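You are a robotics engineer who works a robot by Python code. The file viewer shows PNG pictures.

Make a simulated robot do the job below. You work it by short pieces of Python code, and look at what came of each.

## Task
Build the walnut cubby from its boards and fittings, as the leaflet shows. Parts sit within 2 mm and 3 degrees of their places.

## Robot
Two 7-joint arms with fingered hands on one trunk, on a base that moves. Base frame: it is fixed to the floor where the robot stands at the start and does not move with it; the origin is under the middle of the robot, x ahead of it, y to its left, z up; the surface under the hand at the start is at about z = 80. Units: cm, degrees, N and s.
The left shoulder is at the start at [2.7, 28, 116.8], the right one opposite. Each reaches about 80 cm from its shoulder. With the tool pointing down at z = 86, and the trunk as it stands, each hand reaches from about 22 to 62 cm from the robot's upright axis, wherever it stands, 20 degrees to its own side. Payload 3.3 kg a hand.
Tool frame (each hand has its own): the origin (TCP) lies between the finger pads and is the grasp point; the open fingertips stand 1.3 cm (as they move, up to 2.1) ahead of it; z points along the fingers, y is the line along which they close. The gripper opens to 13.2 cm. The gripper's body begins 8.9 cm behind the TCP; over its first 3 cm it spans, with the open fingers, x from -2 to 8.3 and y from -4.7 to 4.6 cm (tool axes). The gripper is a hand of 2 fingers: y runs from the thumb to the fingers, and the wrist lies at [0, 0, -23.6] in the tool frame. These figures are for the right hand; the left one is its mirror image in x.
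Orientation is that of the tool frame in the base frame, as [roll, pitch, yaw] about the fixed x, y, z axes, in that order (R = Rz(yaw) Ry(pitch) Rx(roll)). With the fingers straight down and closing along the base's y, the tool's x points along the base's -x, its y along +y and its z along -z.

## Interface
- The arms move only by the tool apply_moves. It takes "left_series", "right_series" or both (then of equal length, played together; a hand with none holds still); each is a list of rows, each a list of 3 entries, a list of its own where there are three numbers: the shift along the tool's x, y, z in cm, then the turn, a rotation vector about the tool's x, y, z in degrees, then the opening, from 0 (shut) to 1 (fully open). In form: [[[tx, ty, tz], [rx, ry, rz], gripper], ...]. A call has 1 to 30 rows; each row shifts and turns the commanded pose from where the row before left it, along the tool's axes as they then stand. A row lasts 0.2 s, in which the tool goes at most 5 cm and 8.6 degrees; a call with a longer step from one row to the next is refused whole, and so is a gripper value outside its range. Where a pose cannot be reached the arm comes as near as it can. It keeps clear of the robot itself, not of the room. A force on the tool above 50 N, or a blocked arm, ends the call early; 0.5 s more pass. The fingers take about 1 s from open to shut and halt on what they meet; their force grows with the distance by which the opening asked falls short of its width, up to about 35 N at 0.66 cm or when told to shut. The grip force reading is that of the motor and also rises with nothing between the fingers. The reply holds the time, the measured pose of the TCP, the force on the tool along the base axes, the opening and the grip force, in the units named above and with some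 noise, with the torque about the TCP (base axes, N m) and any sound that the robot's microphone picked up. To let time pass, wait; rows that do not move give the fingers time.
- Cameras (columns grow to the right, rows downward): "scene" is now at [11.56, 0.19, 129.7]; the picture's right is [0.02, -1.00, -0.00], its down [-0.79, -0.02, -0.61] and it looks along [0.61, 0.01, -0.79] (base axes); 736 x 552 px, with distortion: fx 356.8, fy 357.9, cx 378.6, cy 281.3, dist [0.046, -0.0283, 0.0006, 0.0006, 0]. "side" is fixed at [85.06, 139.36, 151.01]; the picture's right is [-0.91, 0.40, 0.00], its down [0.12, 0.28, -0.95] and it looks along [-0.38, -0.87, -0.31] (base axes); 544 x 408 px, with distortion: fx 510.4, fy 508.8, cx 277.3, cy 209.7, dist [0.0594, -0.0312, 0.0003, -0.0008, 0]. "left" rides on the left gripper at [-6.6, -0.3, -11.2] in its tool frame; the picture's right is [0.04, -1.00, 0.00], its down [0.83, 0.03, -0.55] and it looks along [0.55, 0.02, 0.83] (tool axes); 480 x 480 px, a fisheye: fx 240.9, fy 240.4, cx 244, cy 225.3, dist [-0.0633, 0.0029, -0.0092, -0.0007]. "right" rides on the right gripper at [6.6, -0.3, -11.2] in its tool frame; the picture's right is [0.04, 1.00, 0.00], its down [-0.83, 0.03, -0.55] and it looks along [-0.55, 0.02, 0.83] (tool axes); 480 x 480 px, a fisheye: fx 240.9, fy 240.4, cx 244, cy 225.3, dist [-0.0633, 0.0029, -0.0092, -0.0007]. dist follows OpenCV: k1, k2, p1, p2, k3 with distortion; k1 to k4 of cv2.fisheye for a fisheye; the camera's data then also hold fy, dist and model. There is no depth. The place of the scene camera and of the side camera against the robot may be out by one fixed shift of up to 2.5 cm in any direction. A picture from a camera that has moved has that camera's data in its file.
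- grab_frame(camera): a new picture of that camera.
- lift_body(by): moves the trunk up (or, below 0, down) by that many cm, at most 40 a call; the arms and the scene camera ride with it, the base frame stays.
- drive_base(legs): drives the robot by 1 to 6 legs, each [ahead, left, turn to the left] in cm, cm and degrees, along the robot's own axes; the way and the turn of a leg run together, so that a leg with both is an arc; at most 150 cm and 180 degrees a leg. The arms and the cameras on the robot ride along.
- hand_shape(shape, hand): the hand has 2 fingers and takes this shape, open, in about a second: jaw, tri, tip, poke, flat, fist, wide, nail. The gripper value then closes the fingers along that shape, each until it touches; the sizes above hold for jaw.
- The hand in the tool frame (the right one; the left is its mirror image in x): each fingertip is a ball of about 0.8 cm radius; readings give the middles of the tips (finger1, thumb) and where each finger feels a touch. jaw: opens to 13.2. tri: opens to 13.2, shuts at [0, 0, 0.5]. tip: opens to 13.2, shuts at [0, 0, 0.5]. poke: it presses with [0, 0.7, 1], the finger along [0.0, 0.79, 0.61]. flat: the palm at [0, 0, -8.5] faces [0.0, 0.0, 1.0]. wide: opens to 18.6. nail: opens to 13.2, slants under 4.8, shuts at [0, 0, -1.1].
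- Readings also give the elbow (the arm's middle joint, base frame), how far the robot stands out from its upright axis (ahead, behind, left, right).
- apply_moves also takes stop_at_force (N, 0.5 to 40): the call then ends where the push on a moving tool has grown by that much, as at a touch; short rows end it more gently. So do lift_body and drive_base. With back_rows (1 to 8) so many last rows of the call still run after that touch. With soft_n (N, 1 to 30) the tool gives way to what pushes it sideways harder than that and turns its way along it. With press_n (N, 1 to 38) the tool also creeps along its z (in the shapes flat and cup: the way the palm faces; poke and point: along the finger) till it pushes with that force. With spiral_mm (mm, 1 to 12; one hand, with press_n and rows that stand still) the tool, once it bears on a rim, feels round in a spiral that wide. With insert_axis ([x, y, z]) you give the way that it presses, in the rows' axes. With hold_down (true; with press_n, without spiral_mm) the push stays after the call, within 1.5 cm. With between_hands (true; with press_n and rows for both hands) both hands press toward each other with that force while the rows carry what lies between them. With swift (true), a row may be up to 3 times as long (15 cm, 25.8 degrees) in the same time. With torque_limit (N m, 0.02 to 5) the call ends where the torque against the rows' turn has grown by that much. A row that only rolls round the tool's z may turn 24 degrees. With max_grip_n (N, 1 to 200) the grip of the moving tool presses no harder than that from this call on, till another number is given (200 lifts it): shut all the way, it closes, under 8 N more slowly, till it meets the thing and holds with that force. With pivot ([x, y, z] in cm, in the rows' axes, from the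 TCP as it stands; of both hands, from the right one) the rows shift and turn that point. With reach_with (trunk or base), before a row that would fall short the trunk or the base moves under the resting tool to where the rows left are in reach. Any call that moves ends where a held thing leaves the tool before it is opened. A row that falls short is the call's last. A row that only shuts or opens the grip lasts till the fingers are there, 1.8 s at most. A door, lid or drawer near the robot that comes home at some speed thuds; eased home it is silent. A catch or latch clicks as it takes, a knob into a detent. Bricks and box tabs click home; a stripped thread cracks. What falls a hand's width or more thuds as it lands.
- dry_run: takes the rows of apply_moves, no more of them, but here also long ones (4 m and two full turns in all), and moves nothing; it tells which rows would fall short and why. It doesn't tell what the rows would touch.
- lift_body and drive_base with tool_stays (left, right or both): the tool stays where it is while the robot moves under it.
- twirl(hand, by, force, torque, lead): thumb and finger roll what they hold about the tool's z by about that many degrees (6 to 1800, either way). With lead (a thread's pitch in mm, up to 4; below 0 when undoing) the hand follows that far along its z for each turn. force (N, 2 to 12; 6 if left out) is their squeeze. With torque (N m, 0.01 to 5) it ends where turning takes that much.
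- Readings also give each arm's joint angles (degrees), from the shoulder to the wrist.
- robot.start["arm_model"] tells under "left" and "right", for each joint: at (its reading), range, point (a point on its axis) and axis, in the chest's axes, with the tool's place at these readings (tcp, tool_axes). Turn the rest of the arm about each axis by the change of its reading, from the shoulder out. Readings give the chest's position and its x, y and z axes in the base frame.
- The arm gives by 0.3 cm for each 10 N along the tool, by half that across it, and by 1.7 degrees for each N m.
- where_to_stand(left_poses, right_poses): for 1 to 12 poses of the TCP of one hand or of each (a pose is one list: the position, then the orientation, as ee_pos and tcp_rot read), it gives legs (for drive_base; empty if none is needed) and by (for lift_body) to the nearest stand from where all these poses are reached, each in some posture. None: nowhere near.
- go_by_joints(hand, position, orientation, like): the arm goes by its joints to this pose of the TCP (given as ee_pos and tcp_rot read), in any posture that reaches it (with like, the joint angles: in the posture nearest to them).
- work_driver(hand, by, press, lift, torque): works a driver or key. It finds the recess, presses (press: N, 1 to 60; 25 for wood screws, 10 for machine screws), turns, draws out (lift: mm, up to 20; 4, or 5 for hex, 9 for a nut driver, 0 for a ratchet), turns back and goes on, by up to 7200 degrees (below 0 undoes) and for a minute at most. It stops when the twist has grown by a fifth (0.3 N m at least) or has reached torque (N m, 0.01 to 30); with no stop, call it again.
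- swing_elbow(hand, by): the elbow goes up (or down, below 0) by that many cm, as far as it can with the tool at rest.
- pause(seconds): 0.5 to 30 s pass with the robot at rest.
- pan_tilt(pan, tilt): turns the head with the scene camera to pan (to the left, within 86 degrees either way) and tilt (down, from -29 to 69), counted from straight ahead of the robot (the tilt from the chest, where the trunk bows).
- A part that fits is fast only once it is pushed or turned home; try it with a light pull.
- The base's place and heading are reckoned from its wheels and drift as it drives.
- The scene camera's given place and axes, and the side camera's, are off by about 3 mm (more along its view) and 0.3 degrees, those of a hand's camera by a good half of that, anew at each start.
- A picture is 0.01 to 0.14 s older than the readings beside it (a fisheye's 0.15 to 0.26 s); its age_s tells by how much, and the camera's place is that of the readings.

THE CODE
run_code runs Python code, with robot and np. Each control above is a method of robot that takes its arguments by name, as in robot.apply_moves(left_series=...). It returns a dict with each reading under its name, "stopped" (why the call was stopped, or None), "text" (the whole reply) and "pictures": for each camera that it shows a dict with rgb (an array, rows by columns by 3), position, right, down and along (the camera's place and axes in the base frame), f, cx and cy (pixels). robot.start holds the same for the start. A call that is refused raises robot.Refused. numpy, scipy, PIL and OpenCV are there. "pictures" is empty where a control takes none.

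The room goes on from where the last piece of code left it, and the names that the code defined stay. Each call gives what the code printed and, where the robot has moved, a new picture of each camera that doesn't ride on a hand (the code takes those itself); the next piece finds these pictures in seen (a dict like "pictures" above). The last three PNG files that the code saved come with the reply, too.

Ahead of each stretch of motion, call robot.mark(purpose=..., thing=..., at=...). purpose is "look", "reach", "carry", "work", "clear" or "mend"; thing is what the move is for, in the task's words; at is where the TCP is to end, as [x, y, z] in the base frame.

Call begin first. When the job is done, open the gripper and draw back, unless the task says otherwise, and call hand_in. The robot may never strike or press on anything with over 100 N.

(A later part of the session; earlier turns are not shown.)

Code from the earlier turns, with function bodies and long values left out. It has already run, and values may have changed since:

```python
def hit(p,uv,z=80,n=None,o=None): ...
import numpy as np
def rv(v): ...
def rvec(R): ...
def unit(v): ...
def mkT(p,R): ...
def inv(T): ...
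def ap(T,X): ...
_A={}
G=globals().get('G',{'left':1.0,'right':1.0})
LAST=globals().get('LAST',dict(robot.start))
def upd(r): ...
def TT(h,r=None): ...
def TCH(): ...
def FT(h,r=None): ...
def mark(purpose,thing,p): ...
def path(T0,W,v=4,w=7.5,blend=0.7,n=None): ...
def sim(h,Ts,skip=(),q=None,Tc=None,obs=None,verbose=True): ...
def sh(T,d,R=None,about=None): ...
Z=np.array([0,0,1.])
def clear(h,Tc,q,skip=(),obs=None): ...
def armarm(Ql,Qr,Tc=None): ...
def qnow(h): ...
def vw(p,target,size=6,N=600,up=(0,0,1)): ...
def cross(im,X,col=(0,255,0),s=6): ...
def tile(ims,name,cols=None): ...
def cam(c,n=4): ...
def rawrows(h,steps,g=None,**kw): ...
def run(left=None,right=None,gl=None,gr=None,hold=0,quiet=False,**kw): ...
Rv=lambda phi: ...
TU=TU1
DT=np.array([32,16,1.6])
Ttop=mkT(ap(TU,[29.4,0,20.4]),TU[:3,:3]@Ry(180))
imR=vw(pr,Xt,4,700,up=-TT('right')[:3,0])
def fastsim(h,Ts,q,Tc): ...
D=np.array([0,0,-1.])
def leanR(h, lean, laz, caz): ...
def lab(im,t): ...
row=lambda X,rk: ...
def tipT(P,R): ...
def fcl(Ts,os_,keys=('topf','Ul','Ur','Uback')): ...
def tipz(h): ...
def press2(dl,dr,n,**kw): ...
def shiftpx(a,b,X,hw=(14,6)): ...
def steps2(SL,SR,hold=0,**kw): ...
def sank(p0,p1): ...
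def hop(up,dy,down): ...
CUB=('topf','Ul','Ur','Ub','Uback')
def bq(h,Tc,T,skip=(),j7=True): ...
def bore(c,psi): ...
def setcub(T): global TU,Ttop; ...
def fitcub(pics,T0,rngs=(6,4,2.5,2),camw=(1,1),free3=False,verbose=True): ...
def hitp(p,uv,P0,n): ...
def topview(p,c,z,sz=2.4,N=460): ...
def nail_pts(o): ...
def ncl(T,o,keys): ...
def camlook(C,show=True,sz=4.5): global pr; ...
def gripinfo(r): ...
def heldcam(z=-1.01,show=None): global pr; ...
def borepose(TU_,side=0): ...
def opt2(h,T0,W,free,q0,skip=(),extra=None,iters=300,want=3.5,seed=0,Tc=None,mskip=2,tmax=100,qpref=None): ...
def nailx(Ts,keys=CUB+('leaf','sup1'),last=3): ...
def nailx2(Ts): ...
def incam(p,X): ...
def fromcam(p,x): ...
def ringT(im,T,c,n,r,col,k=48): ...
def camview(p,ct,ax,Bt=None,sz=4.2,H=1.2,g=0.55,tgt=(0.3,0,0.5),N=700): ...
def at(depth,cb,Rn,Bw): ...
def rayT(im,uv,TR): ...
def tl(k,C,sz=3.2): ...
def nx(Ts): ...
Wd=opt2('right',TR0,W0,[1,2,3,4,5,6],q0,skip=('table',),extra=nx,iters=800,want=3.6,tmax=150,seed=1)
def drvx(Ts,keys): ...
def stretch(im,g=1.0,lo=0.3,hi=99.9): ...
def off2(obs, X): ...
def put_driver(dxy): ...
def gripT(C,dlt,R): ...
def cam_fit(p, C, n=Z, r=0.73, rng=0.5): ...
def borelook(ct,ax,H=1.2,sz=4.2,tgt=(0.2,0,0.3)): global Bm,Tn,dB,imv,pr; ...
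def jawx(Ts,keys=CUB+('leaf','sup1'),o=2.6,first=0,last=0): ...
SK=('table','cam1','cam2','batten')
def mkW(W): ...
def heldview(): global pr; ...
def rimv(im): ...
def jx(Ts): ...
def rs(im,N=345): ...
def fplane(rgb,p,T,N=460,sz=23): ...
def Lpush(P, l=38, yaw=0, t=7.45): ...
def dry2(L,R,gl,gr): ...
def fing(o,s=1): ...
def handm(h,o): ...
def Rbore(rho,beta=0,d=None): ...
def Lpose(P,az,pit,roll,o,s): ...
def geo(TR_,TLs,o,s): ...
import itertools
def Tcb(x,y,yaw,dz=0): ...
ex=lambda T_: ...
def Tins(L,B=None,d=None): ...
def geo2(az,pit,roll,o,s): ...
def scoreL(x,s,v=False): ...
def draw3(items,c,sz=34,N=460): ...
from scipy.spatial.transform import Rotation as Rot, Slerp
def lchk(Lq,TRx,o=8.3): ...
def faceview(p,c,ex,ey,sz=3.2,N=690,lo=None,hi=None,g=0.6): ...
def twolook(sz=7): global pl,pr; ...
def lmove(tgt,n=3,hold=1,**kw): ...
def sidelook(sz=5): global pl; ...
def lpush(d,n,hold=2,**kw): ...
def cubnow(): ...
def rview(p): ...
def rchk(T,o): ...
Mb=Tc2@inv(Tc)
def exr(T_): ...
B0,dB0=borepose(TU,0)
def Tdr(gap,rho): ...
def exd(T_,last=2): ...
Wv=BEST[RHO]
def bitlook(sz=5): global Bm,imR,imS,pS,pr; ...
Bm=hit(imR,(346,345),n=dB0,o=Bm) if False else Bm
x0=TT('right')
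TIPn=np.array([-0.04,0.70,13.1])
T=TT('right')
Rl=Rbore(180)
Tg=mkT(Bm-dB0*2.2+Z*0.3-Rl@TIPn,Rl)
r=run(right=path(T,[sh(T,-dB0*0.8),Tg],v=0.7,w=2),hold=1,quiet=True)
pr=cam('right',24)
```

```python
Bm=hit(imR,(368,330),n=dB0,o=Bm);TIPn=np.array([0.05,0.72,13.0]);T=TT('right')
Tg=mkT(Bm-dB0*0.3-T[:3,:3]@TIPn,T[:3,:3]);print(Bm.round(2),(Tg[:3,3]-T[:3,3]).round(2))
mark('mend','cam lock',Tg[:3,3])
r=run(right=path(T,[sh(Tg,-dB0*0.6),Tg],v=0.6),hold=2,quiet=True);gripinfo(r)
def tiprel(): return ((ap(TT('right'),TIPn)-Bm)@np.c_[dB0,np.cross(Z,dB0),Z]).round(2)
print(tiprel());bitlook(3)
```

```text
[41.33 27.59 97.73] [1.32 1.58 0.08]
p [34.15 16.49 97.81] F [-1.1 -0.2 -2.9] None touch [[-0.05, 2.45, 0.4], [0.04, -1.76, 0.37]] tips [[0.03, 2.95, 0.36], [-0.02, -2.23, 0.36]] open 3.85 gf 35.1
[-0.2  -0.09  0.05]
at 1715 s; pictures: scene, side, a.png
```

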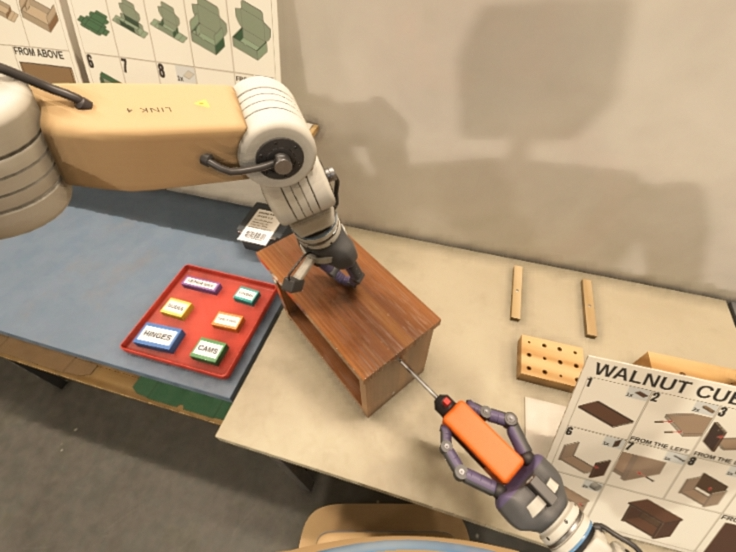

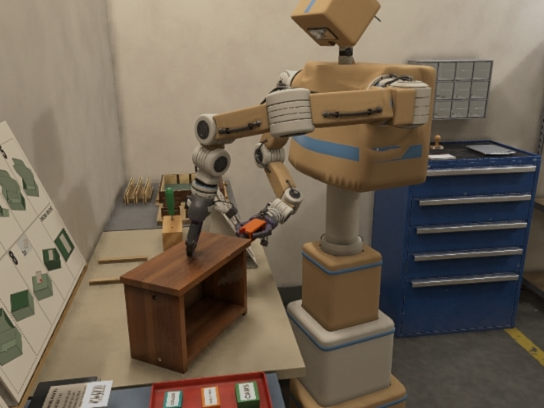

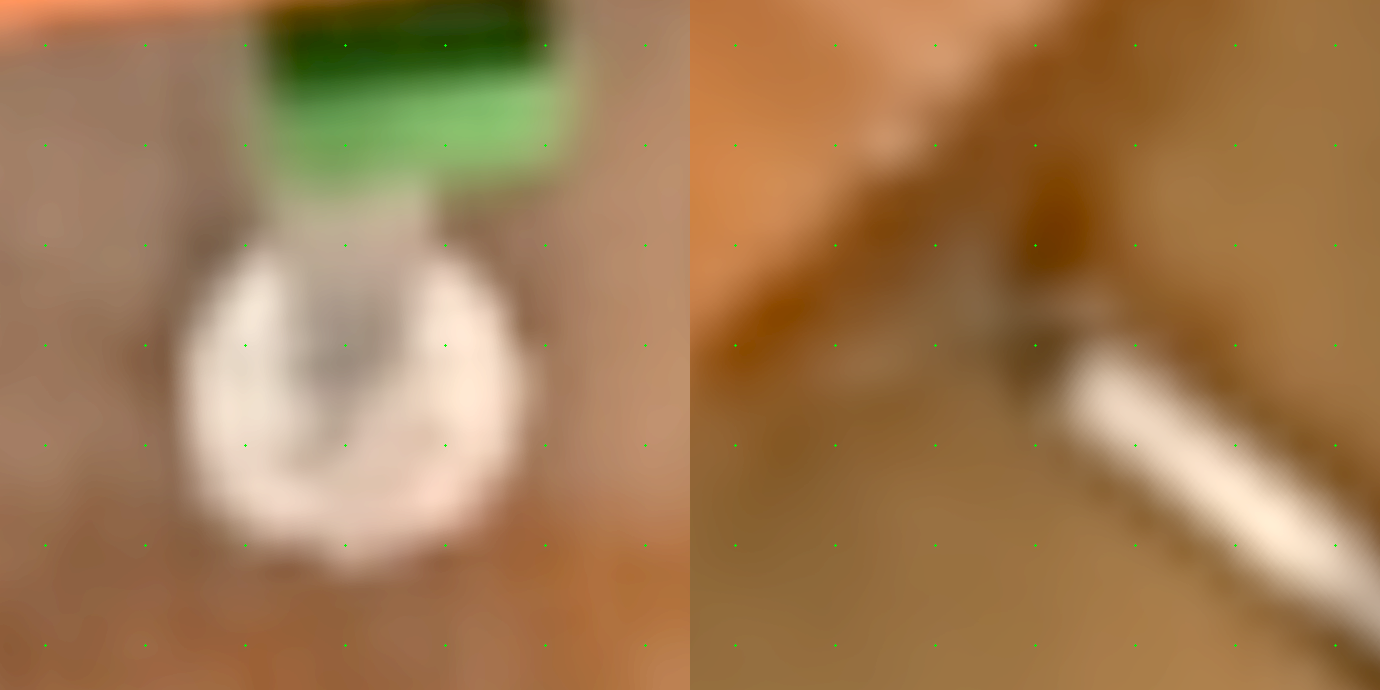

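```python
mark('work','cam lock',TT('right')[:3,3]+dB0*0.5)
r=rawrows('right',[np.zeros(3)]*8,press_n=5);print(r['stopped'],r.get('heard'),tiprel(),'F',(FT('right')[0]@np.c_[dB0,np.cross(Z,dB0),Z]).round(1),'M',(FT('right')[1]@dB0).round(2),r.get('right_mean force'));bitlook(3)
```

```text
None None [ 0.11  0.08 -0.05] F [-6.2  0.1 -3.4] M -0.0 [-1.66, -2.15, -3.61]
at 1717 s; pictures: scene, side, a.png
```

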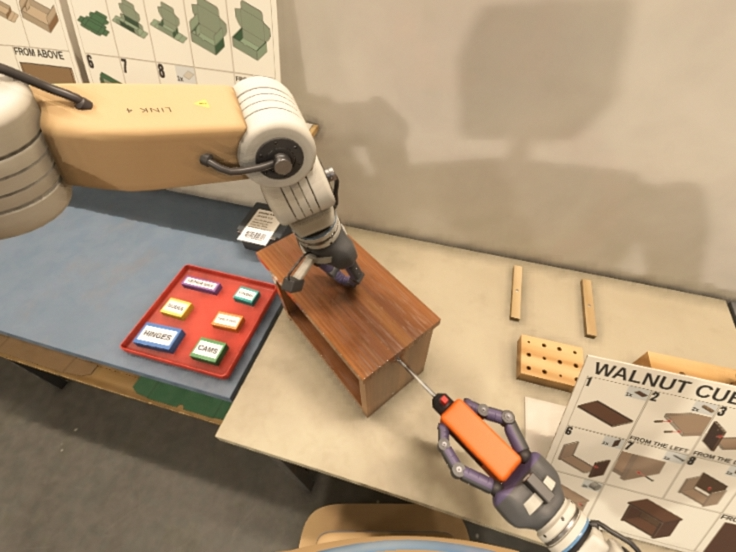

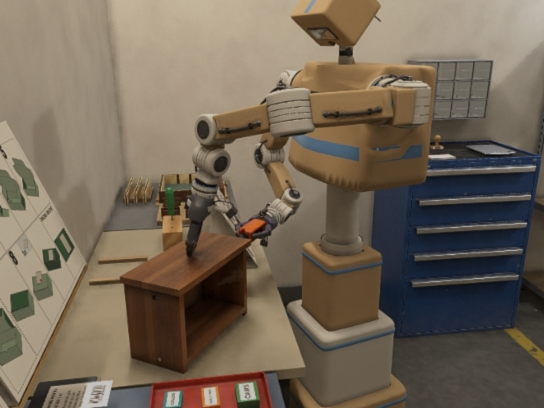

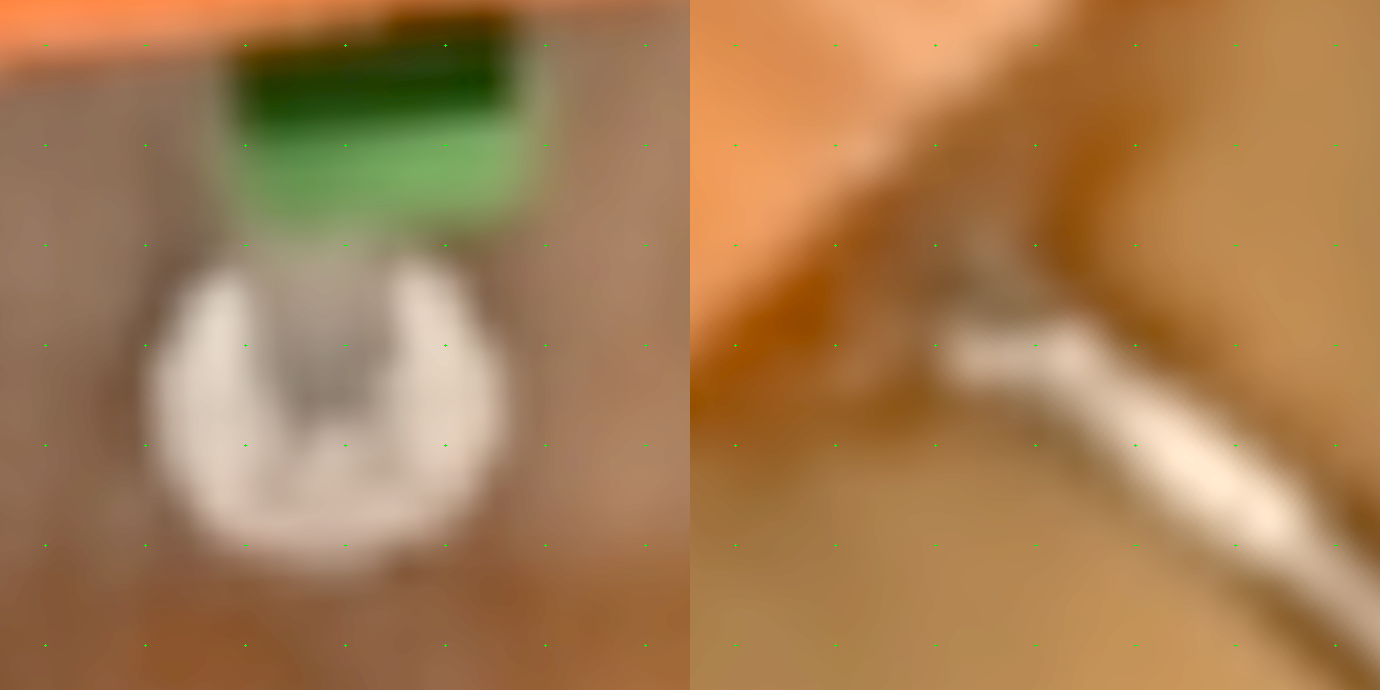

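```python
def drvstate(r): print(r['stopped'],'heard',r.get('heard'),'tip',tiprel(),'F',(FT('right')[0]@np.c_[dB0,np.cross(Z,dB0),Z]).round(1),'M',(FT('right')[1]@np.c_[dB0,np.cross(Z,dB0),Z]).round(2),'left',FT('left')[0].round(1),LAST['right_fingertips'],LAST['clock'])
r=rawrows('right',[np.zeros(3)]*8,press_n=16);drvstate(r);bitlook(3)
```

```text
None heard None tip [ 0.51  0.08 -0.16] F [-14.2  -0.6  -2.3] M [-0.3  -0.14  0.01] left [ 3.8  4.7 17.7] [[0.03, 2.95, 0.36], [-0.02, -2.23, 0.36]] 1718.5
at 1719 s; pictures: scene, side, a.png
```

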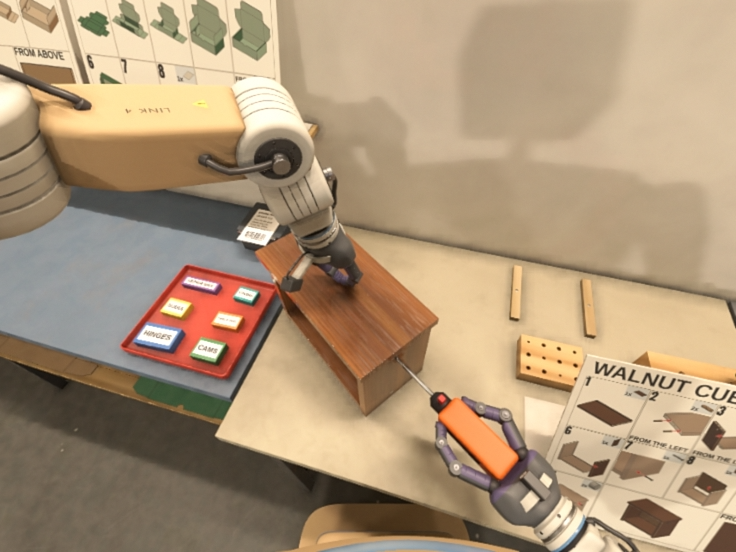

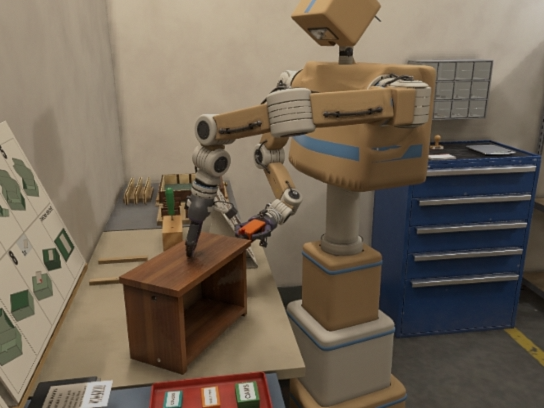

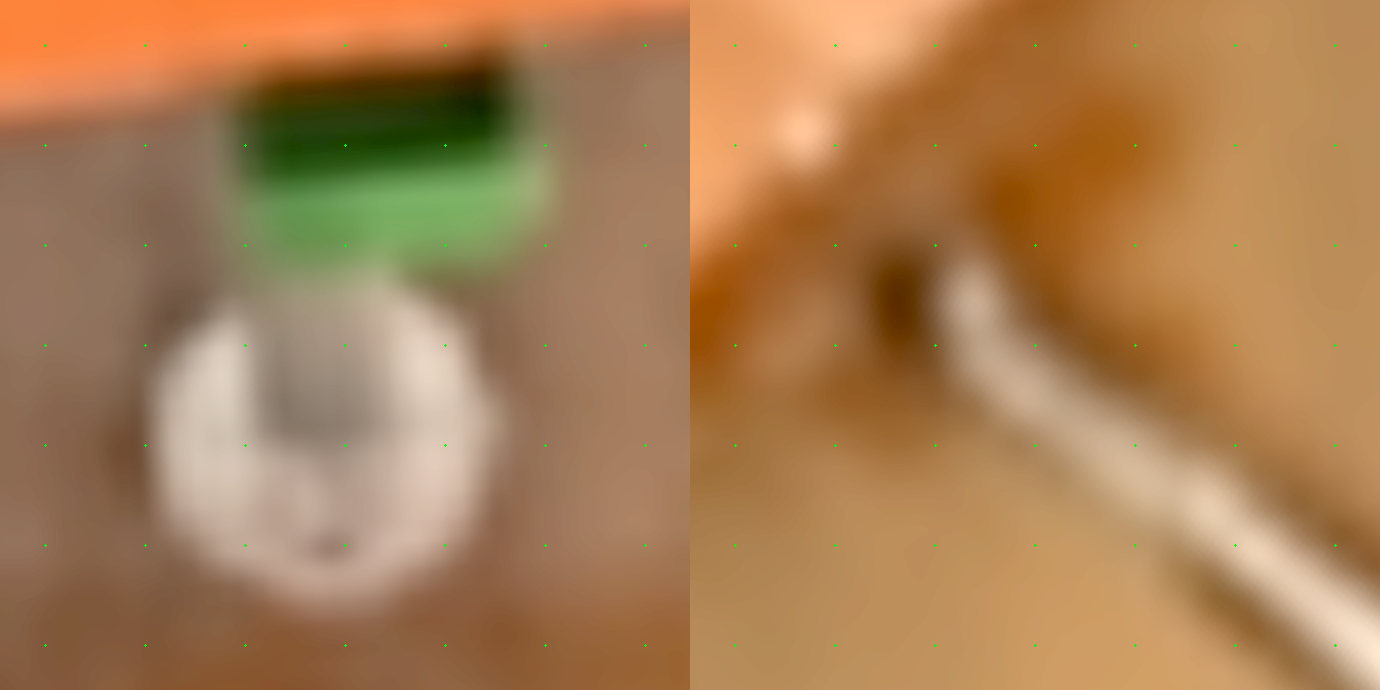

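```python
r=rawrows('right',[np.zeros(3)]*6,press_n=16);drvstate(r);bitlook(3)
```

```text
None heard None tip [ 0.62  0.13 -0.24] F [-15.    0.4  -2.5] M [-0.27 -0.11  0.11] left [ 3.9  5.3 17.5] [[0.03, 2.95, 0.36], [-0.02, -2.23, 0.36]] 1720.2
at 1720 s; pictures: scene, side, a.png
```

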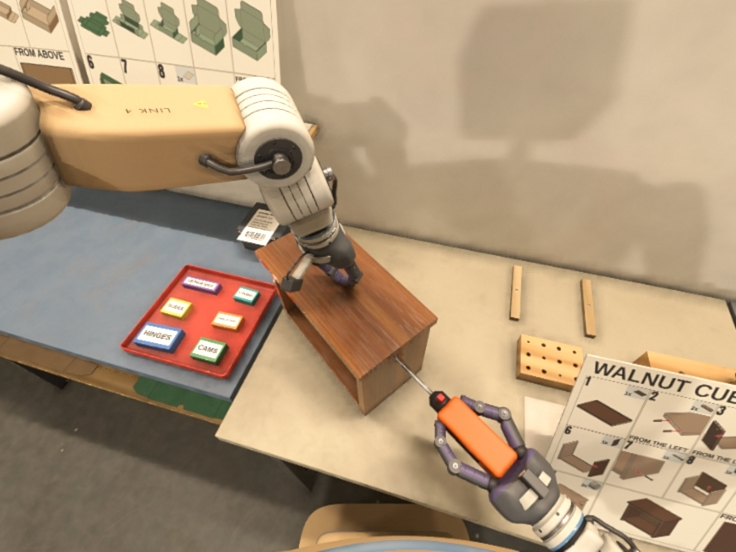

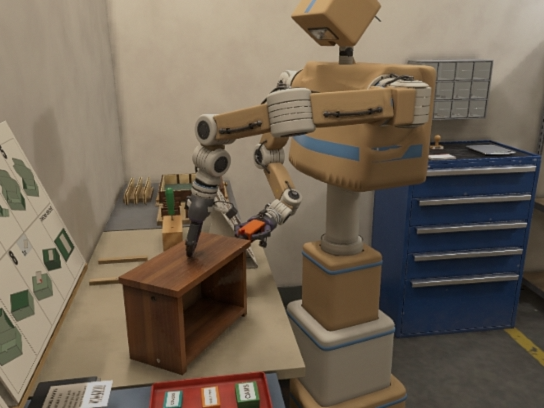

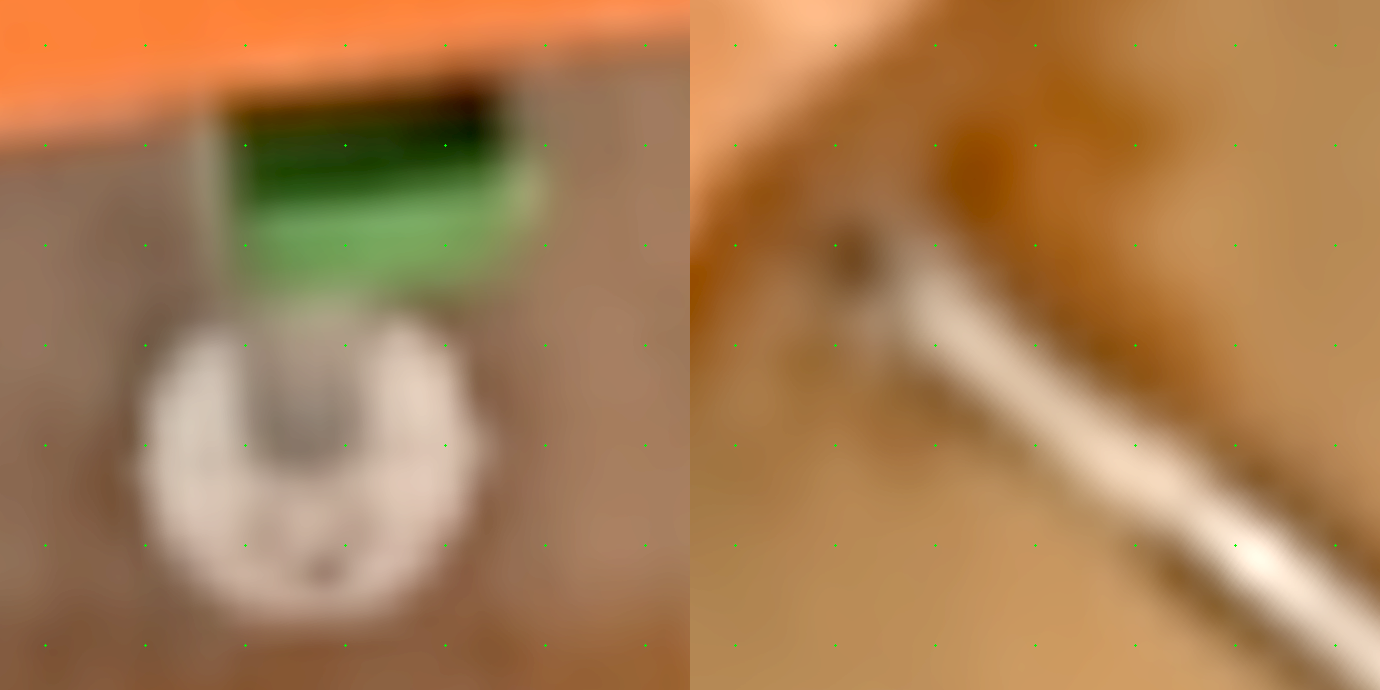

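```python
axd=unit(np.array([0,0.027,1.0]))
r=upd(robot.apply_moves(right_series=[[[0,0,0],list(map(float,axd*2.0)),0.0]]*6+[[[0,0,0],[0,0,0],0.0]]*2,pivot=[0.05,0.72,13.0],torque_limit=0.35));drvstate(r)
print('roll',rvec(Rl.T@TT('right')[:3,:3]).round(1));bitlook(3)
```

```text
None heard None tip [ 0.65  0.14 -0.22] F [-13.3   0.1  -2.9] M [-0.24 -0.04  0.09] left [ 3.7  5.2 17.5] [[0.03, 2.95, 0.36], [-0.02, -2.23, 0.36]] 1722.2
roll [-0.1  0.4 11.6]
at 1722 s; pictures: scene, side, a.png
```

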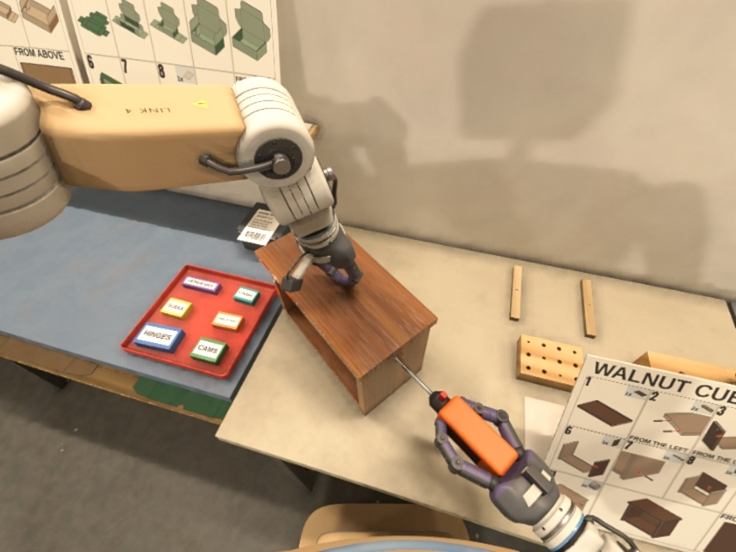

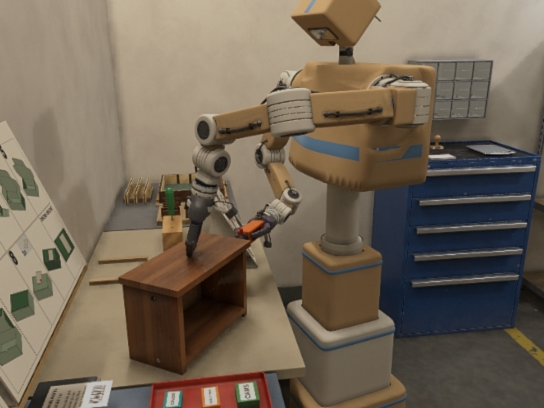

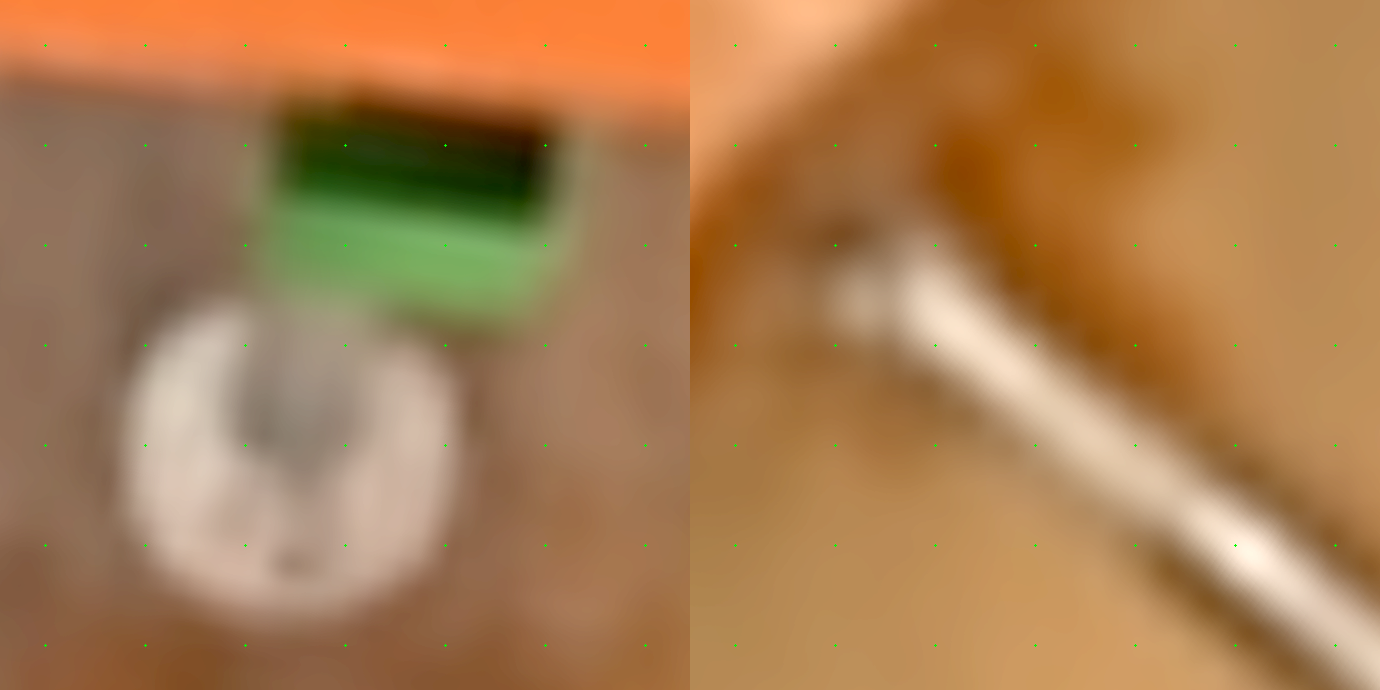

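```python
ax=TT('left')[:3,:3].T@D
r=rawrows('left',[np.zeros(3)]*4,press_n=32,hold_down=True,insert_axis=[float(v) for v in ax]);print(FT('left')[0].round(1))
r=rawrows('right',[np.zeros(3)]*7,press_n=24);drvstate(r);bitlook(3)
```

```text
[ 2.   6.  32.4]
None heard None tip [ 0.82  0.19 -0.28] F [-24.2  -0.8  -1.7] M [-0.51 -0.21  0.08] left [ 4.9  7.6 29.8] [[0.03, 2.95, 0.36], [-0.02, -2.23, 0.36]] 1725.0
at 1725 s; pictures: scene, side, a.png
```

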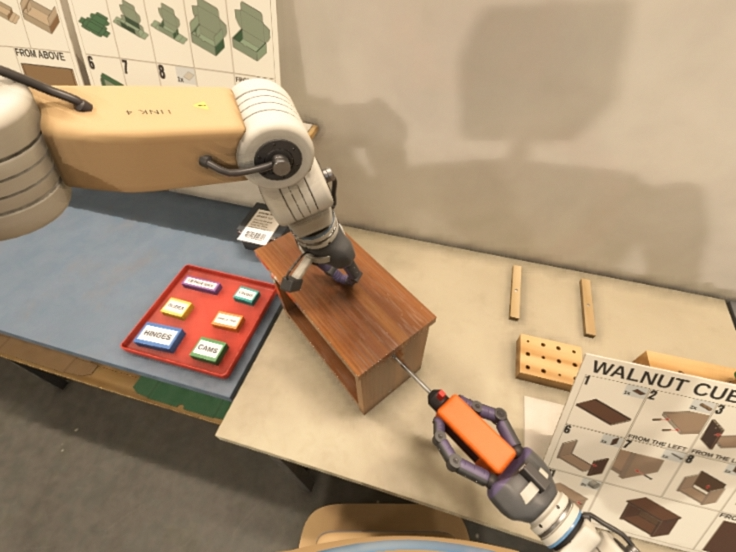

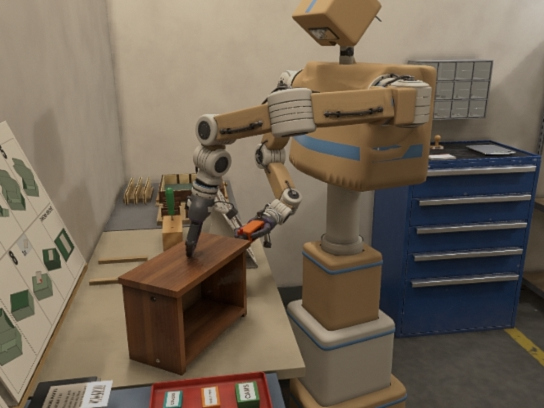

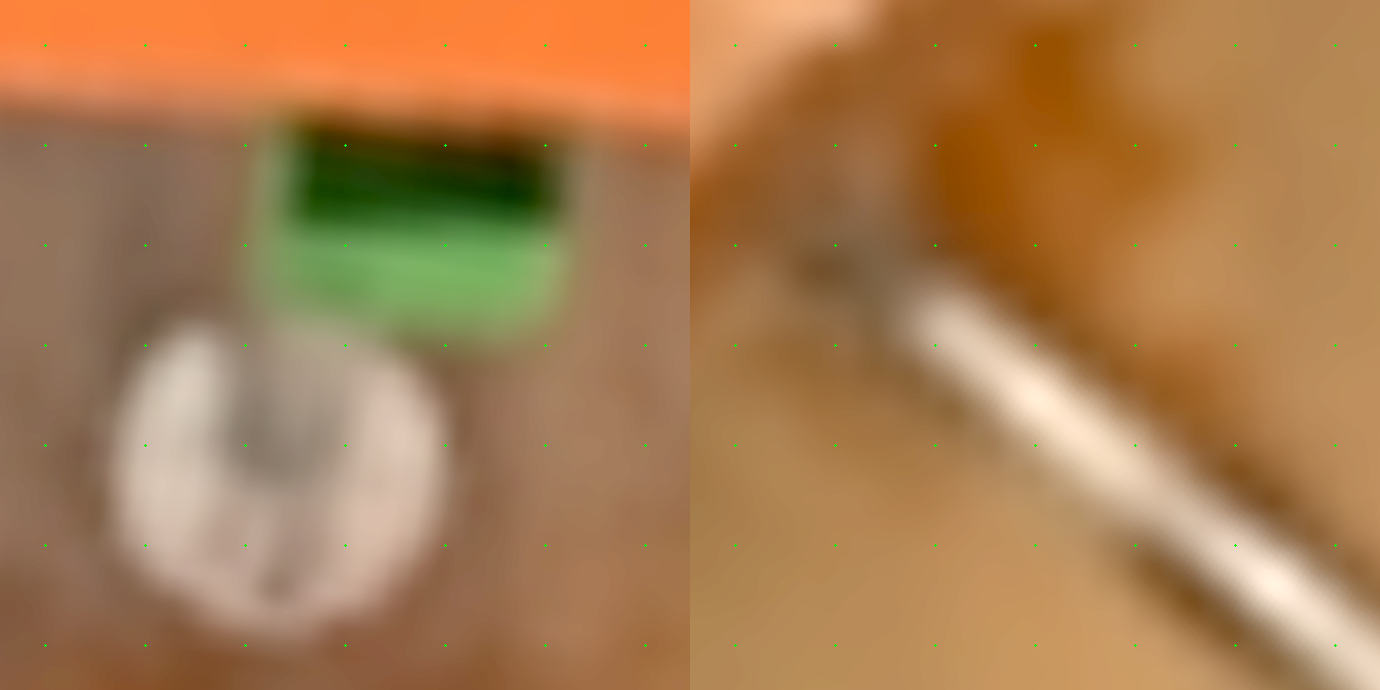

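```python
TR0=TT('right');q0=qnow('right');Tc=TCH();TLn=TT('left')
Rret=Rv(-4.5)@rv(np.array([1.5,0,0]));print('driver axis',(Rret@axd).round(3))
HDn=np.array([55.57,-23.42,86.5]);Thov=mkT(HDn+Z*1.6-Rret@TIPn,Rret);print(Thov[:3,3])
Wr=[sh(TR0,-dB0*3.5)]+Wv[:-1][::-1]+[sh(Thov,Z*3.5),Thov]
Ts=path(TR0,[sh(TR0,-dB0*2)],v=1.2)+path(sh(TR0,-dB0*2),Wr,v=4,w=7.5);print(len(Ts));sim('right',Ts,skip=SK+('drv',));print(drvx(Ts,CUB+('leaf','sup1','green','table')).round(1))
for T in Ts[::2]: print(np.round(T[:3,3],1),'tip',ap(T,TIPn).round(1))
```

```text
driver axis [-0. -0. -1.]
[ 55.55 -23.04 101.11]
27
sim right n 27 err 0.0@0 clear 3.3 leaf@12 margin 13 j5@23 qend [  98.   57. -125.   68.  -65.   16. -150.]
[-0.4  0.6  1.1  2.1  3.9  4.2  4.1  4.2  4.7  5.2  5.7  6.2  6.1  6.3  6.3  5.2  3.3  3.   4.   5.   6.1  6.9  7.6  8.2  6.8  5.1  4.7]
[34.3 17.1 97.5] tip [41.4 28.  97.4]
[33.4 15.8 97.5] tip [40.5 26.8 97.4]
[31.5 13.6 97.7] tip [38.5 24.6 97.6]
[ 31.3  12.7 101.6] tip [ 36.8  24.4 100.5]
[ 33.   12.1 106.4] tip [ 36.2  24.5 103.7]
[ 36.1  10.9 109.1] tip [ 37.   23.1 104.7]
[ 39.3   9.5 111.7] tip [ 38.   20.9 105.6]
[ 42.7   7.9 113.9] tip [ 39.7  17.9 106.1]
[ 47.6   4.2 112.7] tip [ 44.4  12.3 103. ]
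[ 51.4  -1.1 110.1] tip [48.9  5.  98.9]
[ 53.   -7.7 107.1] tip [51.3 -3.6 94.9]
[ 54.3 -14.6 105.3] tip [ 53.3 -12.5  92.5]
[ 55.3 -21.2 104.2] tip [ 55.  -21.   91.2]
[ 55.5 -23.  101.1] tip [ 55.6 -23.4  88.1]
at 1725 s; pictures: none, as the robot has not moved
```

```python
mark('carry','electric driver',Thov[:3,3])
Lp=[TLn]*2+path(TLn,[sh(TLn,Z*4.5)],n=5)
r=run(left=Lp,right=Ts,gl=0.0,gr=0.0,hold=1);print(r.get('heard'))
pr=cam('right',12);pS=cam('scene',12);pD=cam('side',12);TR=pr['TR'];ims=[]
for p in (pr,pS,pD):
    im=stretch(vw(p,HDn+Z*0.8,6,460,up=Z if p is not pr else TR[:3,0]),0.7);ims.append(im)
o=[dict(i,rgb=i['rgb'].copy()) for i in ims]
for i in o: cross(i,HDn,(0,255,0));cross(i,ap(TR,TIPn),(255,0,255))
tile(o,'a.png')
```

```text
t 1731.9 stopped: None chest z 137.44 {'right_touch': [[-0.02, 2.39, 0.41], [0.06, -1.77, 0.36]]}
  left p [ 50.67  39.13 105.95] z [0.242, -0.064, -0.968] y [-0.262, -0.965, -0.002] F [ 0.7 -0.6 -0.1] M [ 0.    0.04 -0.01] open 0.0 gf 35.4 tips [[0.01, 0.46, 0.41], [-0.03, -0.5, 0.32]] q [95, 7, -103, 76, -68, -2, 41]
  right p [ 56.36 -22.2  100.62] z [-0.013, 0.036, -0.999] y [-0.081, -0.996, -0.035] F [ 0.4  0.5 -3.7] M [-0.01 -0.02  0.  ] open 3.82 gf 34.3 tips [[0.03, 2.95, 0.36], [-0.02, -2.23, 0.36]] q [101, 57, -129, 69, -63, 18, -147]
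None
at 1732 s; pictures: scene, side, a.png
```

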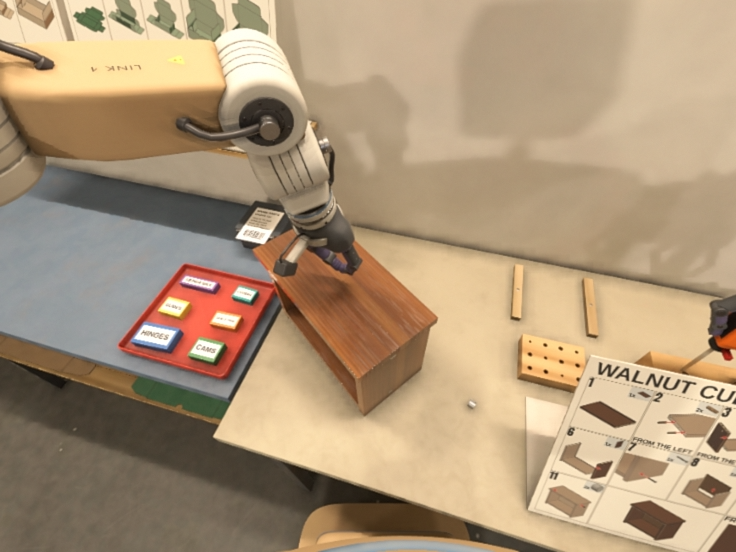

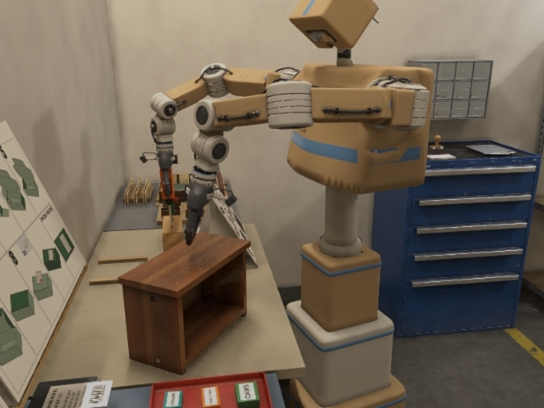

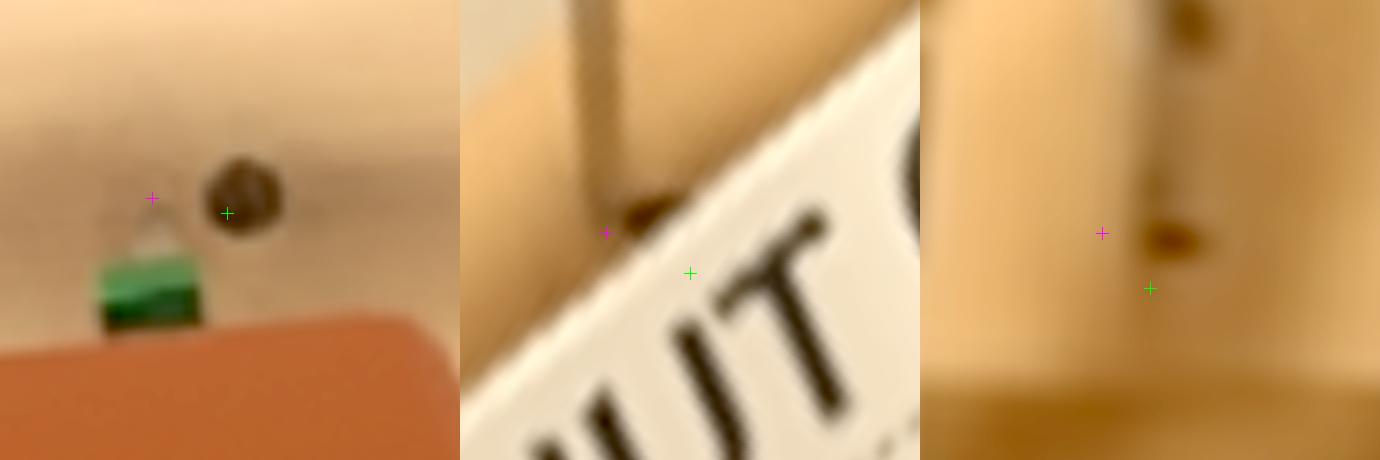

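```python
ims[1]['w']=0.4;ims[2]['w']=0.3
x=off2([(ims[0],(152,200),(243,196)),(ims[1],(146,232),(200,216)),(ims[2],(232,205),(250,241))],HDn);print(x.round(2))
Xh=hit(ims[0],(243,196),86.5);print('hole',Xh.round(2),'tip',ap(TR,TIPn).round(2),(ap(TR,TIPn)-Xh).round(2))
```

```text
res [-0.03 -0.02  0.01  0.09  0.03  0.03 -0.    0.03 -0.07]
[0.22 1.18 0.65]
hole [ 55.78 -23.65  86.5 ] tip [ 56.19 -22.45  87.6 ] [0.41 1.2  1.1 ]
at 1732 s; pictures: none, as the robot has not moved
```

```python
TR0=TT('right');d=np.array([-0.33,-1.19,0]);Tg=sh(TR0,d+(94.4-TR0[2,3])*Z)
r=run(right=path(TR0,[sh(TR0,d)],n=2)+path(sh(TR0,d),[Tg],v=1.0),stop_at_force=6,quiet=True);gripinfo(r)
if not r['stopped']:
    r=rawrows('right',[[0,0,0.15]]*8,stop_at_force=3);gripinfo(r)
```

```text
p [ 55.92 -23.52  94.27] F [ 1.4  0.7 -2.6] None touch [[0.01, 2.4, 0.43], [0.01, -1.83, 0.35]] tips [[0.03, 2.95, 0.36], [-0.02, -2.23, 0.36]] open 3.82 gf 35.1
p [ 56.04 -23.36  93.65] F [-0.5  0.1 -1.8] stopped in row 7 (right hand): the force on the tool changed by as much as was asked; the commanded pose now lies on the row's line, as far along as the tool got touch [[0.03, 2.39, 0.44], [-0.01, -1.83, 0.42]] tips [[0.03, 2.95, 0.36], [-0.02, -2.23, 0.36]] open 3.82 gf 35.1
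at 1737 s; pictures: scene, side
```

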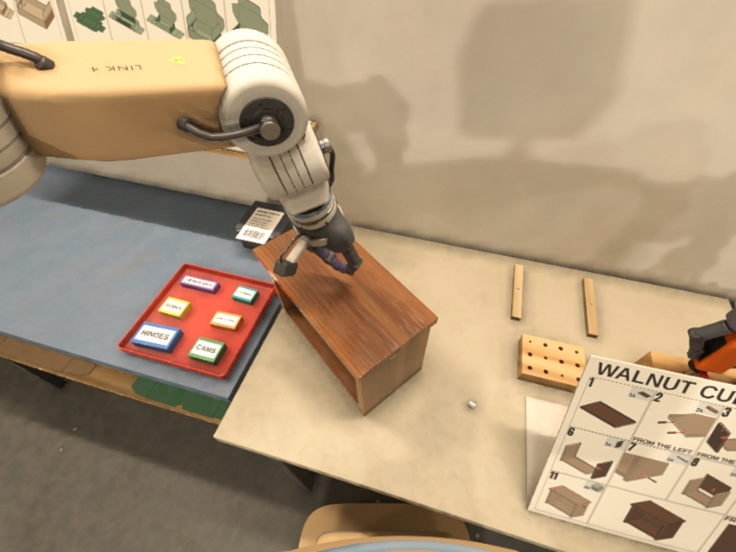

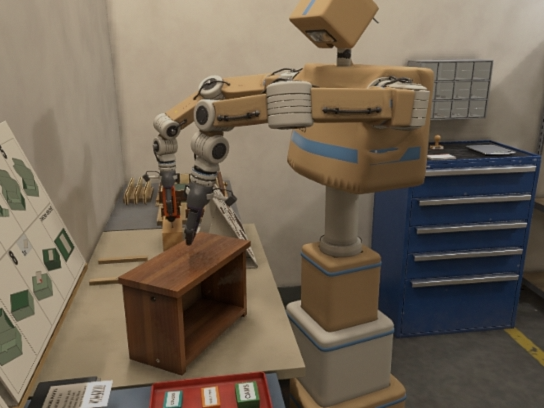

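```python
pS=cam('scene',6);pl=cam('left',6);pD=cam('side',6)
Tn,qs_=fitcub([pl,pS],TU,rngs=(8,6,4,2.5,2),camw=(1,1));setcub(Tn)
Cc0=ap(Ttop,DT/2)[:2];yaw0=np.degrees(np.arctan2(TU[1,0],TU[0,0]));print(Cc0,yaw0)
def spinpts(c0,y0,c1,y1,off,n,rad=14.0):
    f=np.linspace(0,1,n+1);c=np.outer(1-f,c0)+np.outer(f,c1);a=np.radians(y0+(y1-y0)*f+off);d=rad*np.c_[np.cos(a),np.sin(a)]
    return c+d,c-d,c,y0+(y1-y0)*f
TB_={'left':np.array([0,0,0.4]),'right':np.array([0,0,0.4])}
def tipsT(h,P,R,z): return [mkT(np.r_[p,z]-R@TB_[h],R) for p in P]
Cm=np.array([46.0,35.0]);Ce=np.array([50.3,39.3]);ym=yaw0+115;ye=233.8
L1,R1,_,_=spinpts(Cc0,yaw0,Cm,ym,-22,8);R2,L2,_,_=spinpts(Cm,ym,Ce,ye,22,5)
print(L1.round(1).tolist(),R1.round(1).tolist(),L2.round(1).tolist(),R2.round(1).tolist(),sep='\n')
Tc=TCH();qs0={'left':qnow('left'),'right':np.array([90.,39,-96,85,-63,34,-27])}
for h,PP in (('left',np.r_[L1,L2]),('right',np.r_[R1,R2])):
    A=_A[h];o=[]
    for lean,laz,caz in itertools.product((15,25,35),((-30,-10,10) if h=='left' else (30,50,70)),((90,135,180,225) if h=='left' else (180,225,270,315))):
        R=leanR(h,lean,laz,caz);T_=tipsT(h,PP,R,102.3);T0=TT('left') if h=='left' else inv(Mb)@Wd[5]
        Tl_=path(T0 if h=='left' else Wd[5],T_,v=6,w=15,blend=0);Q,E=fastsim(h,Tl_,qs0[h],Tc);m=np.minimum(Q-A['lo'],A['hi']-Q).min()
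        if max(E)<0.2: c,w=clear(h,Tc,Q,SK+CUB);o.append((min(m,25)+2*min(c.min(),6),lean,laz,caz,round(m),round(c.min(),1),w[c.argmin()],round(Q[:,3].min())))
    print(h);[print('  ',x) for x in sorted(o,reverse=True)[:8]]
```

```text
n 326 mad 0.06 centre [50.96 39.87] yaw 53.46 d [ 0.2   0.42 -0.27] cams [[-0.07, 0.09, 0.08, -0.22, 0.03, -0.13], [0.07, -0.09, 0.05, 0.03, -0.02, 0.06]]
[50.96 39.87] 53.46489974979361
[[62.9, 47.2], [60.1, 49.3], [56.7, 50.8], [52.8, 51.5], [48.7, 51.4], [44.6, 50.4], [40.7, 48.6], [37.2, 46.0], [34.3, 42.7]]
[[39.0, 32.6], [40.6, 29.2], [42.8, 26.5], [45.4, 24.5], [48.2, 23.4], [51.1, 23.2], [53.8, 23.8], [56.0, 25.2], [57.7, 27.3]]
[[59.8, 37.5], [59.7, 41.4], [59.0, 45.1], [57.6, 48.3], [55.9, 50.9], [53.7, 52.9]]
[[32.2, 32.5], [34.0, 30.3], [36.5, 28.4], [39.5, 26.9], [43.0, 26.0], [46.9, 25.7]]
left
   (np.float64(25.727652497918314), 25, -30, 135, 14, np.float64(7.8), 'self', 34)
   (np.float64(25.017045532602424), 25, -30, 90, 13, np.float64(8.2), 'self', 31)
   (np.float64(24.033901551160817), 25, -10, 90, 13, np.float64(5.6), 'self', 41)
   (np.float64(23.870046302238265), 25, -30, 180, 12, np.float64(7.8), 'self', 24)
   (np.float64(21.96756816955706), 25, -10, 135, 12, np.float64(5.2), 'self', 42)
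   (np.float64(21.722909109912223), 35, -30, 180, 10, np.float64(6.6), 'self', 51)
   (np.float64(21.582400102286243), 35, -30, 225, 10, np.float64(6.5), 'self', 45)
   (np.float64(21.532526502445165), 35, -30, 90, 10, np.float64(6.6), 'self', 55)
right
   (np.float64(27.18852821764709), 25, 70, 315, 21, np.float64(3.3), 'self', 67)
   (np.float64(27.055502553407813), 35, 70, 270, 24, np.float64(1.5), 'self', 78)
   (np.float64(26.01519509025738), 35, 70, 315, 24, np.float64(1.2), 'self', 78)
   (np.float64(24.881852988535464), 15, 70, 315, 14, np.float64(5.6), 'self', 50)
   (np.float64(22.17190976816945), 25, 70, 270, 15, np.float64(3.4), 'self', 66)
   (np.float64(21.854113575349608), 35, 70, 225, 19, np.float64(1.5), 'self', 77)
   (np.float64(19.99619175111808), 15, 70, 270, 9, np.float64(5.7), 'self', 47)
   (np.float64(16.666049356683814), 15, 50, 315, 9, np.float64(3.9), 'self', 52)
at 1737 s; pictures: none, as the robot has not moved
```

```python
RS={'left':leanR('left',27,-25,135),'right':leanR('right',22,70,310)}
ZC=102.5  # TCP-tip centre height at first touch, about
TR0=TT('right');TLn=TT('left');q0=qnow('right');qL=qnow('left')
TRs=tipsT('right',R1[:1],RS['right'],ZC+0.7)[0];TLs_=tipsT('left',L1[:1],RS['left'],ZC+0.7)[0]
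Tu=sh(TR0,Z*13.5);sl=Slerp([0,1],Rot.from_matrix([Tu[:3,:3],TRs[:3,:3]]))
Rp=path(TR0,[sh(TR0,Z*10.5)],v=3)+path(sh(TR0,Z*10.5),[Tu,mkT([55,-3,108],sl(0.45).as_matrix()),mkT([45,22,107.5],sl(0.9).as_matrix()),sh(TRs,Z*2.2),TRs],v=4.3,w=7)
Lp=[TLn]*8+path(TLn,[sh(TLs_,Z*2.2),TLs_],n=len(Rp)-8)
print(len(Rp));sim('right',Rp,skip=SK+('drv',));sim('left',Lp,skip=SK)
Ql,_=fastsim('left',Lp,qL,Tc);Qr,_=fastsim('right',Rp,q0,Tc);armarm(Ql,Qr)
print(clear('right',Tc,Qr,SK+('drv','green')+CUB)[0].round(1))
mark('clear','electric driver',Tu[:3,3])
r=rawrows('right',[np.zeros(3)]*2,g=0.43);G['right']=0.43;gripinfo(r)
```

```text
22
sim right n 22 err 0.0@2 clear 0.9 green@0 margin 11 j5@7 qend [  89.   -2. -102.   97.  -61.  -17.  -23.]
sim left n 22 err 0.0@20 clear 3.8 topf@21 margin 17 j5@5 qend [  89.    3. -121.   37.  -40.   21.  -12.]
arm-arm 16.2@20
[ 9.1  9.5 10.5 10.5 10.7 10.9 11.1 10.8 10.3  9.8  9.1  8.   6.5  5.   4.8  7.1 10.7 13.6 12.  10.5  9.5  9.2]
p [ 55.98 -23.45  93.68] F [ 0.6  0.  -0.6] None touch None tips [[0.01, 3.67, 0.46], [0.02, -3.67, 0.41]] open 5.79 gf 0.1
at 1739 s; pictures: scene, side
```

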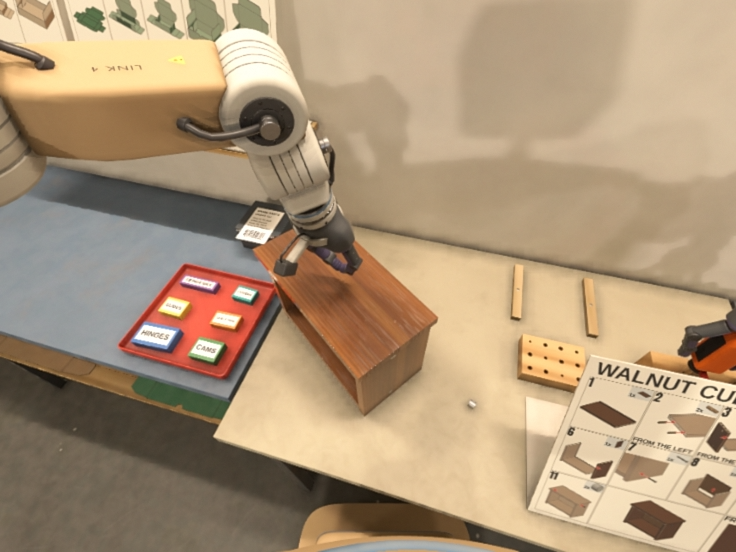

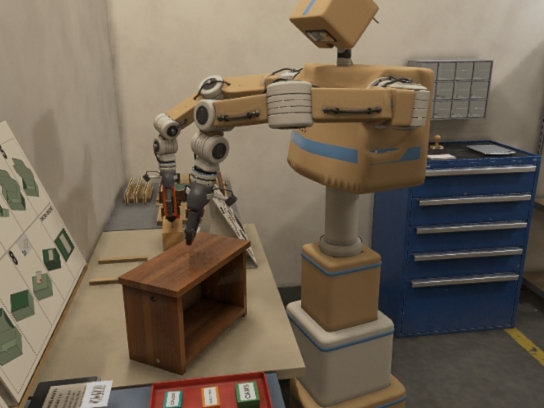

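```python
mark('reach','cubby',TRs[:3,3])
r=run(left=Lp,right=Rp,gl=0.0,gr=np.r_[[0.43]*7,np.linspace(0.35,0,6)],hold=1)
print(tipz('left'),tipz('right'),r.get('heard'))
```

```text
t 1744.1 stopped: None chest z 137.42 {}
  left p [ 62.73  47.2  103.46] z [0.411, -0.195, -0.891] y [-0.696, -0.698, -0.168] F [-0.2  0.8  0.7] M [-0.02  0.04  0.03] open 0.0 gf 35.6 tips [[0.01, 0.46, 0.41], [-0.03, -0.5, 0.32]] q [90, 4, -118, 40, -42, 19, -12]
  right p [ 38.84  32.46 103.8 ] z [0.13, 0.352, -0.927] y [-0.723, -0.607, -0.332] F [-0.  -0.4 -0.1] M [-0.03 -0.04  0.01] open 0.0 gf 35.0 tips [[0.06, 0.57, 0.45], [0.03, -0.51, 0.29]] q [90, -1, -102, 100, -62, -18, -21]
102.22169612898057 102.38321498937874 None
at 1744 s; pictures: scene, side
```

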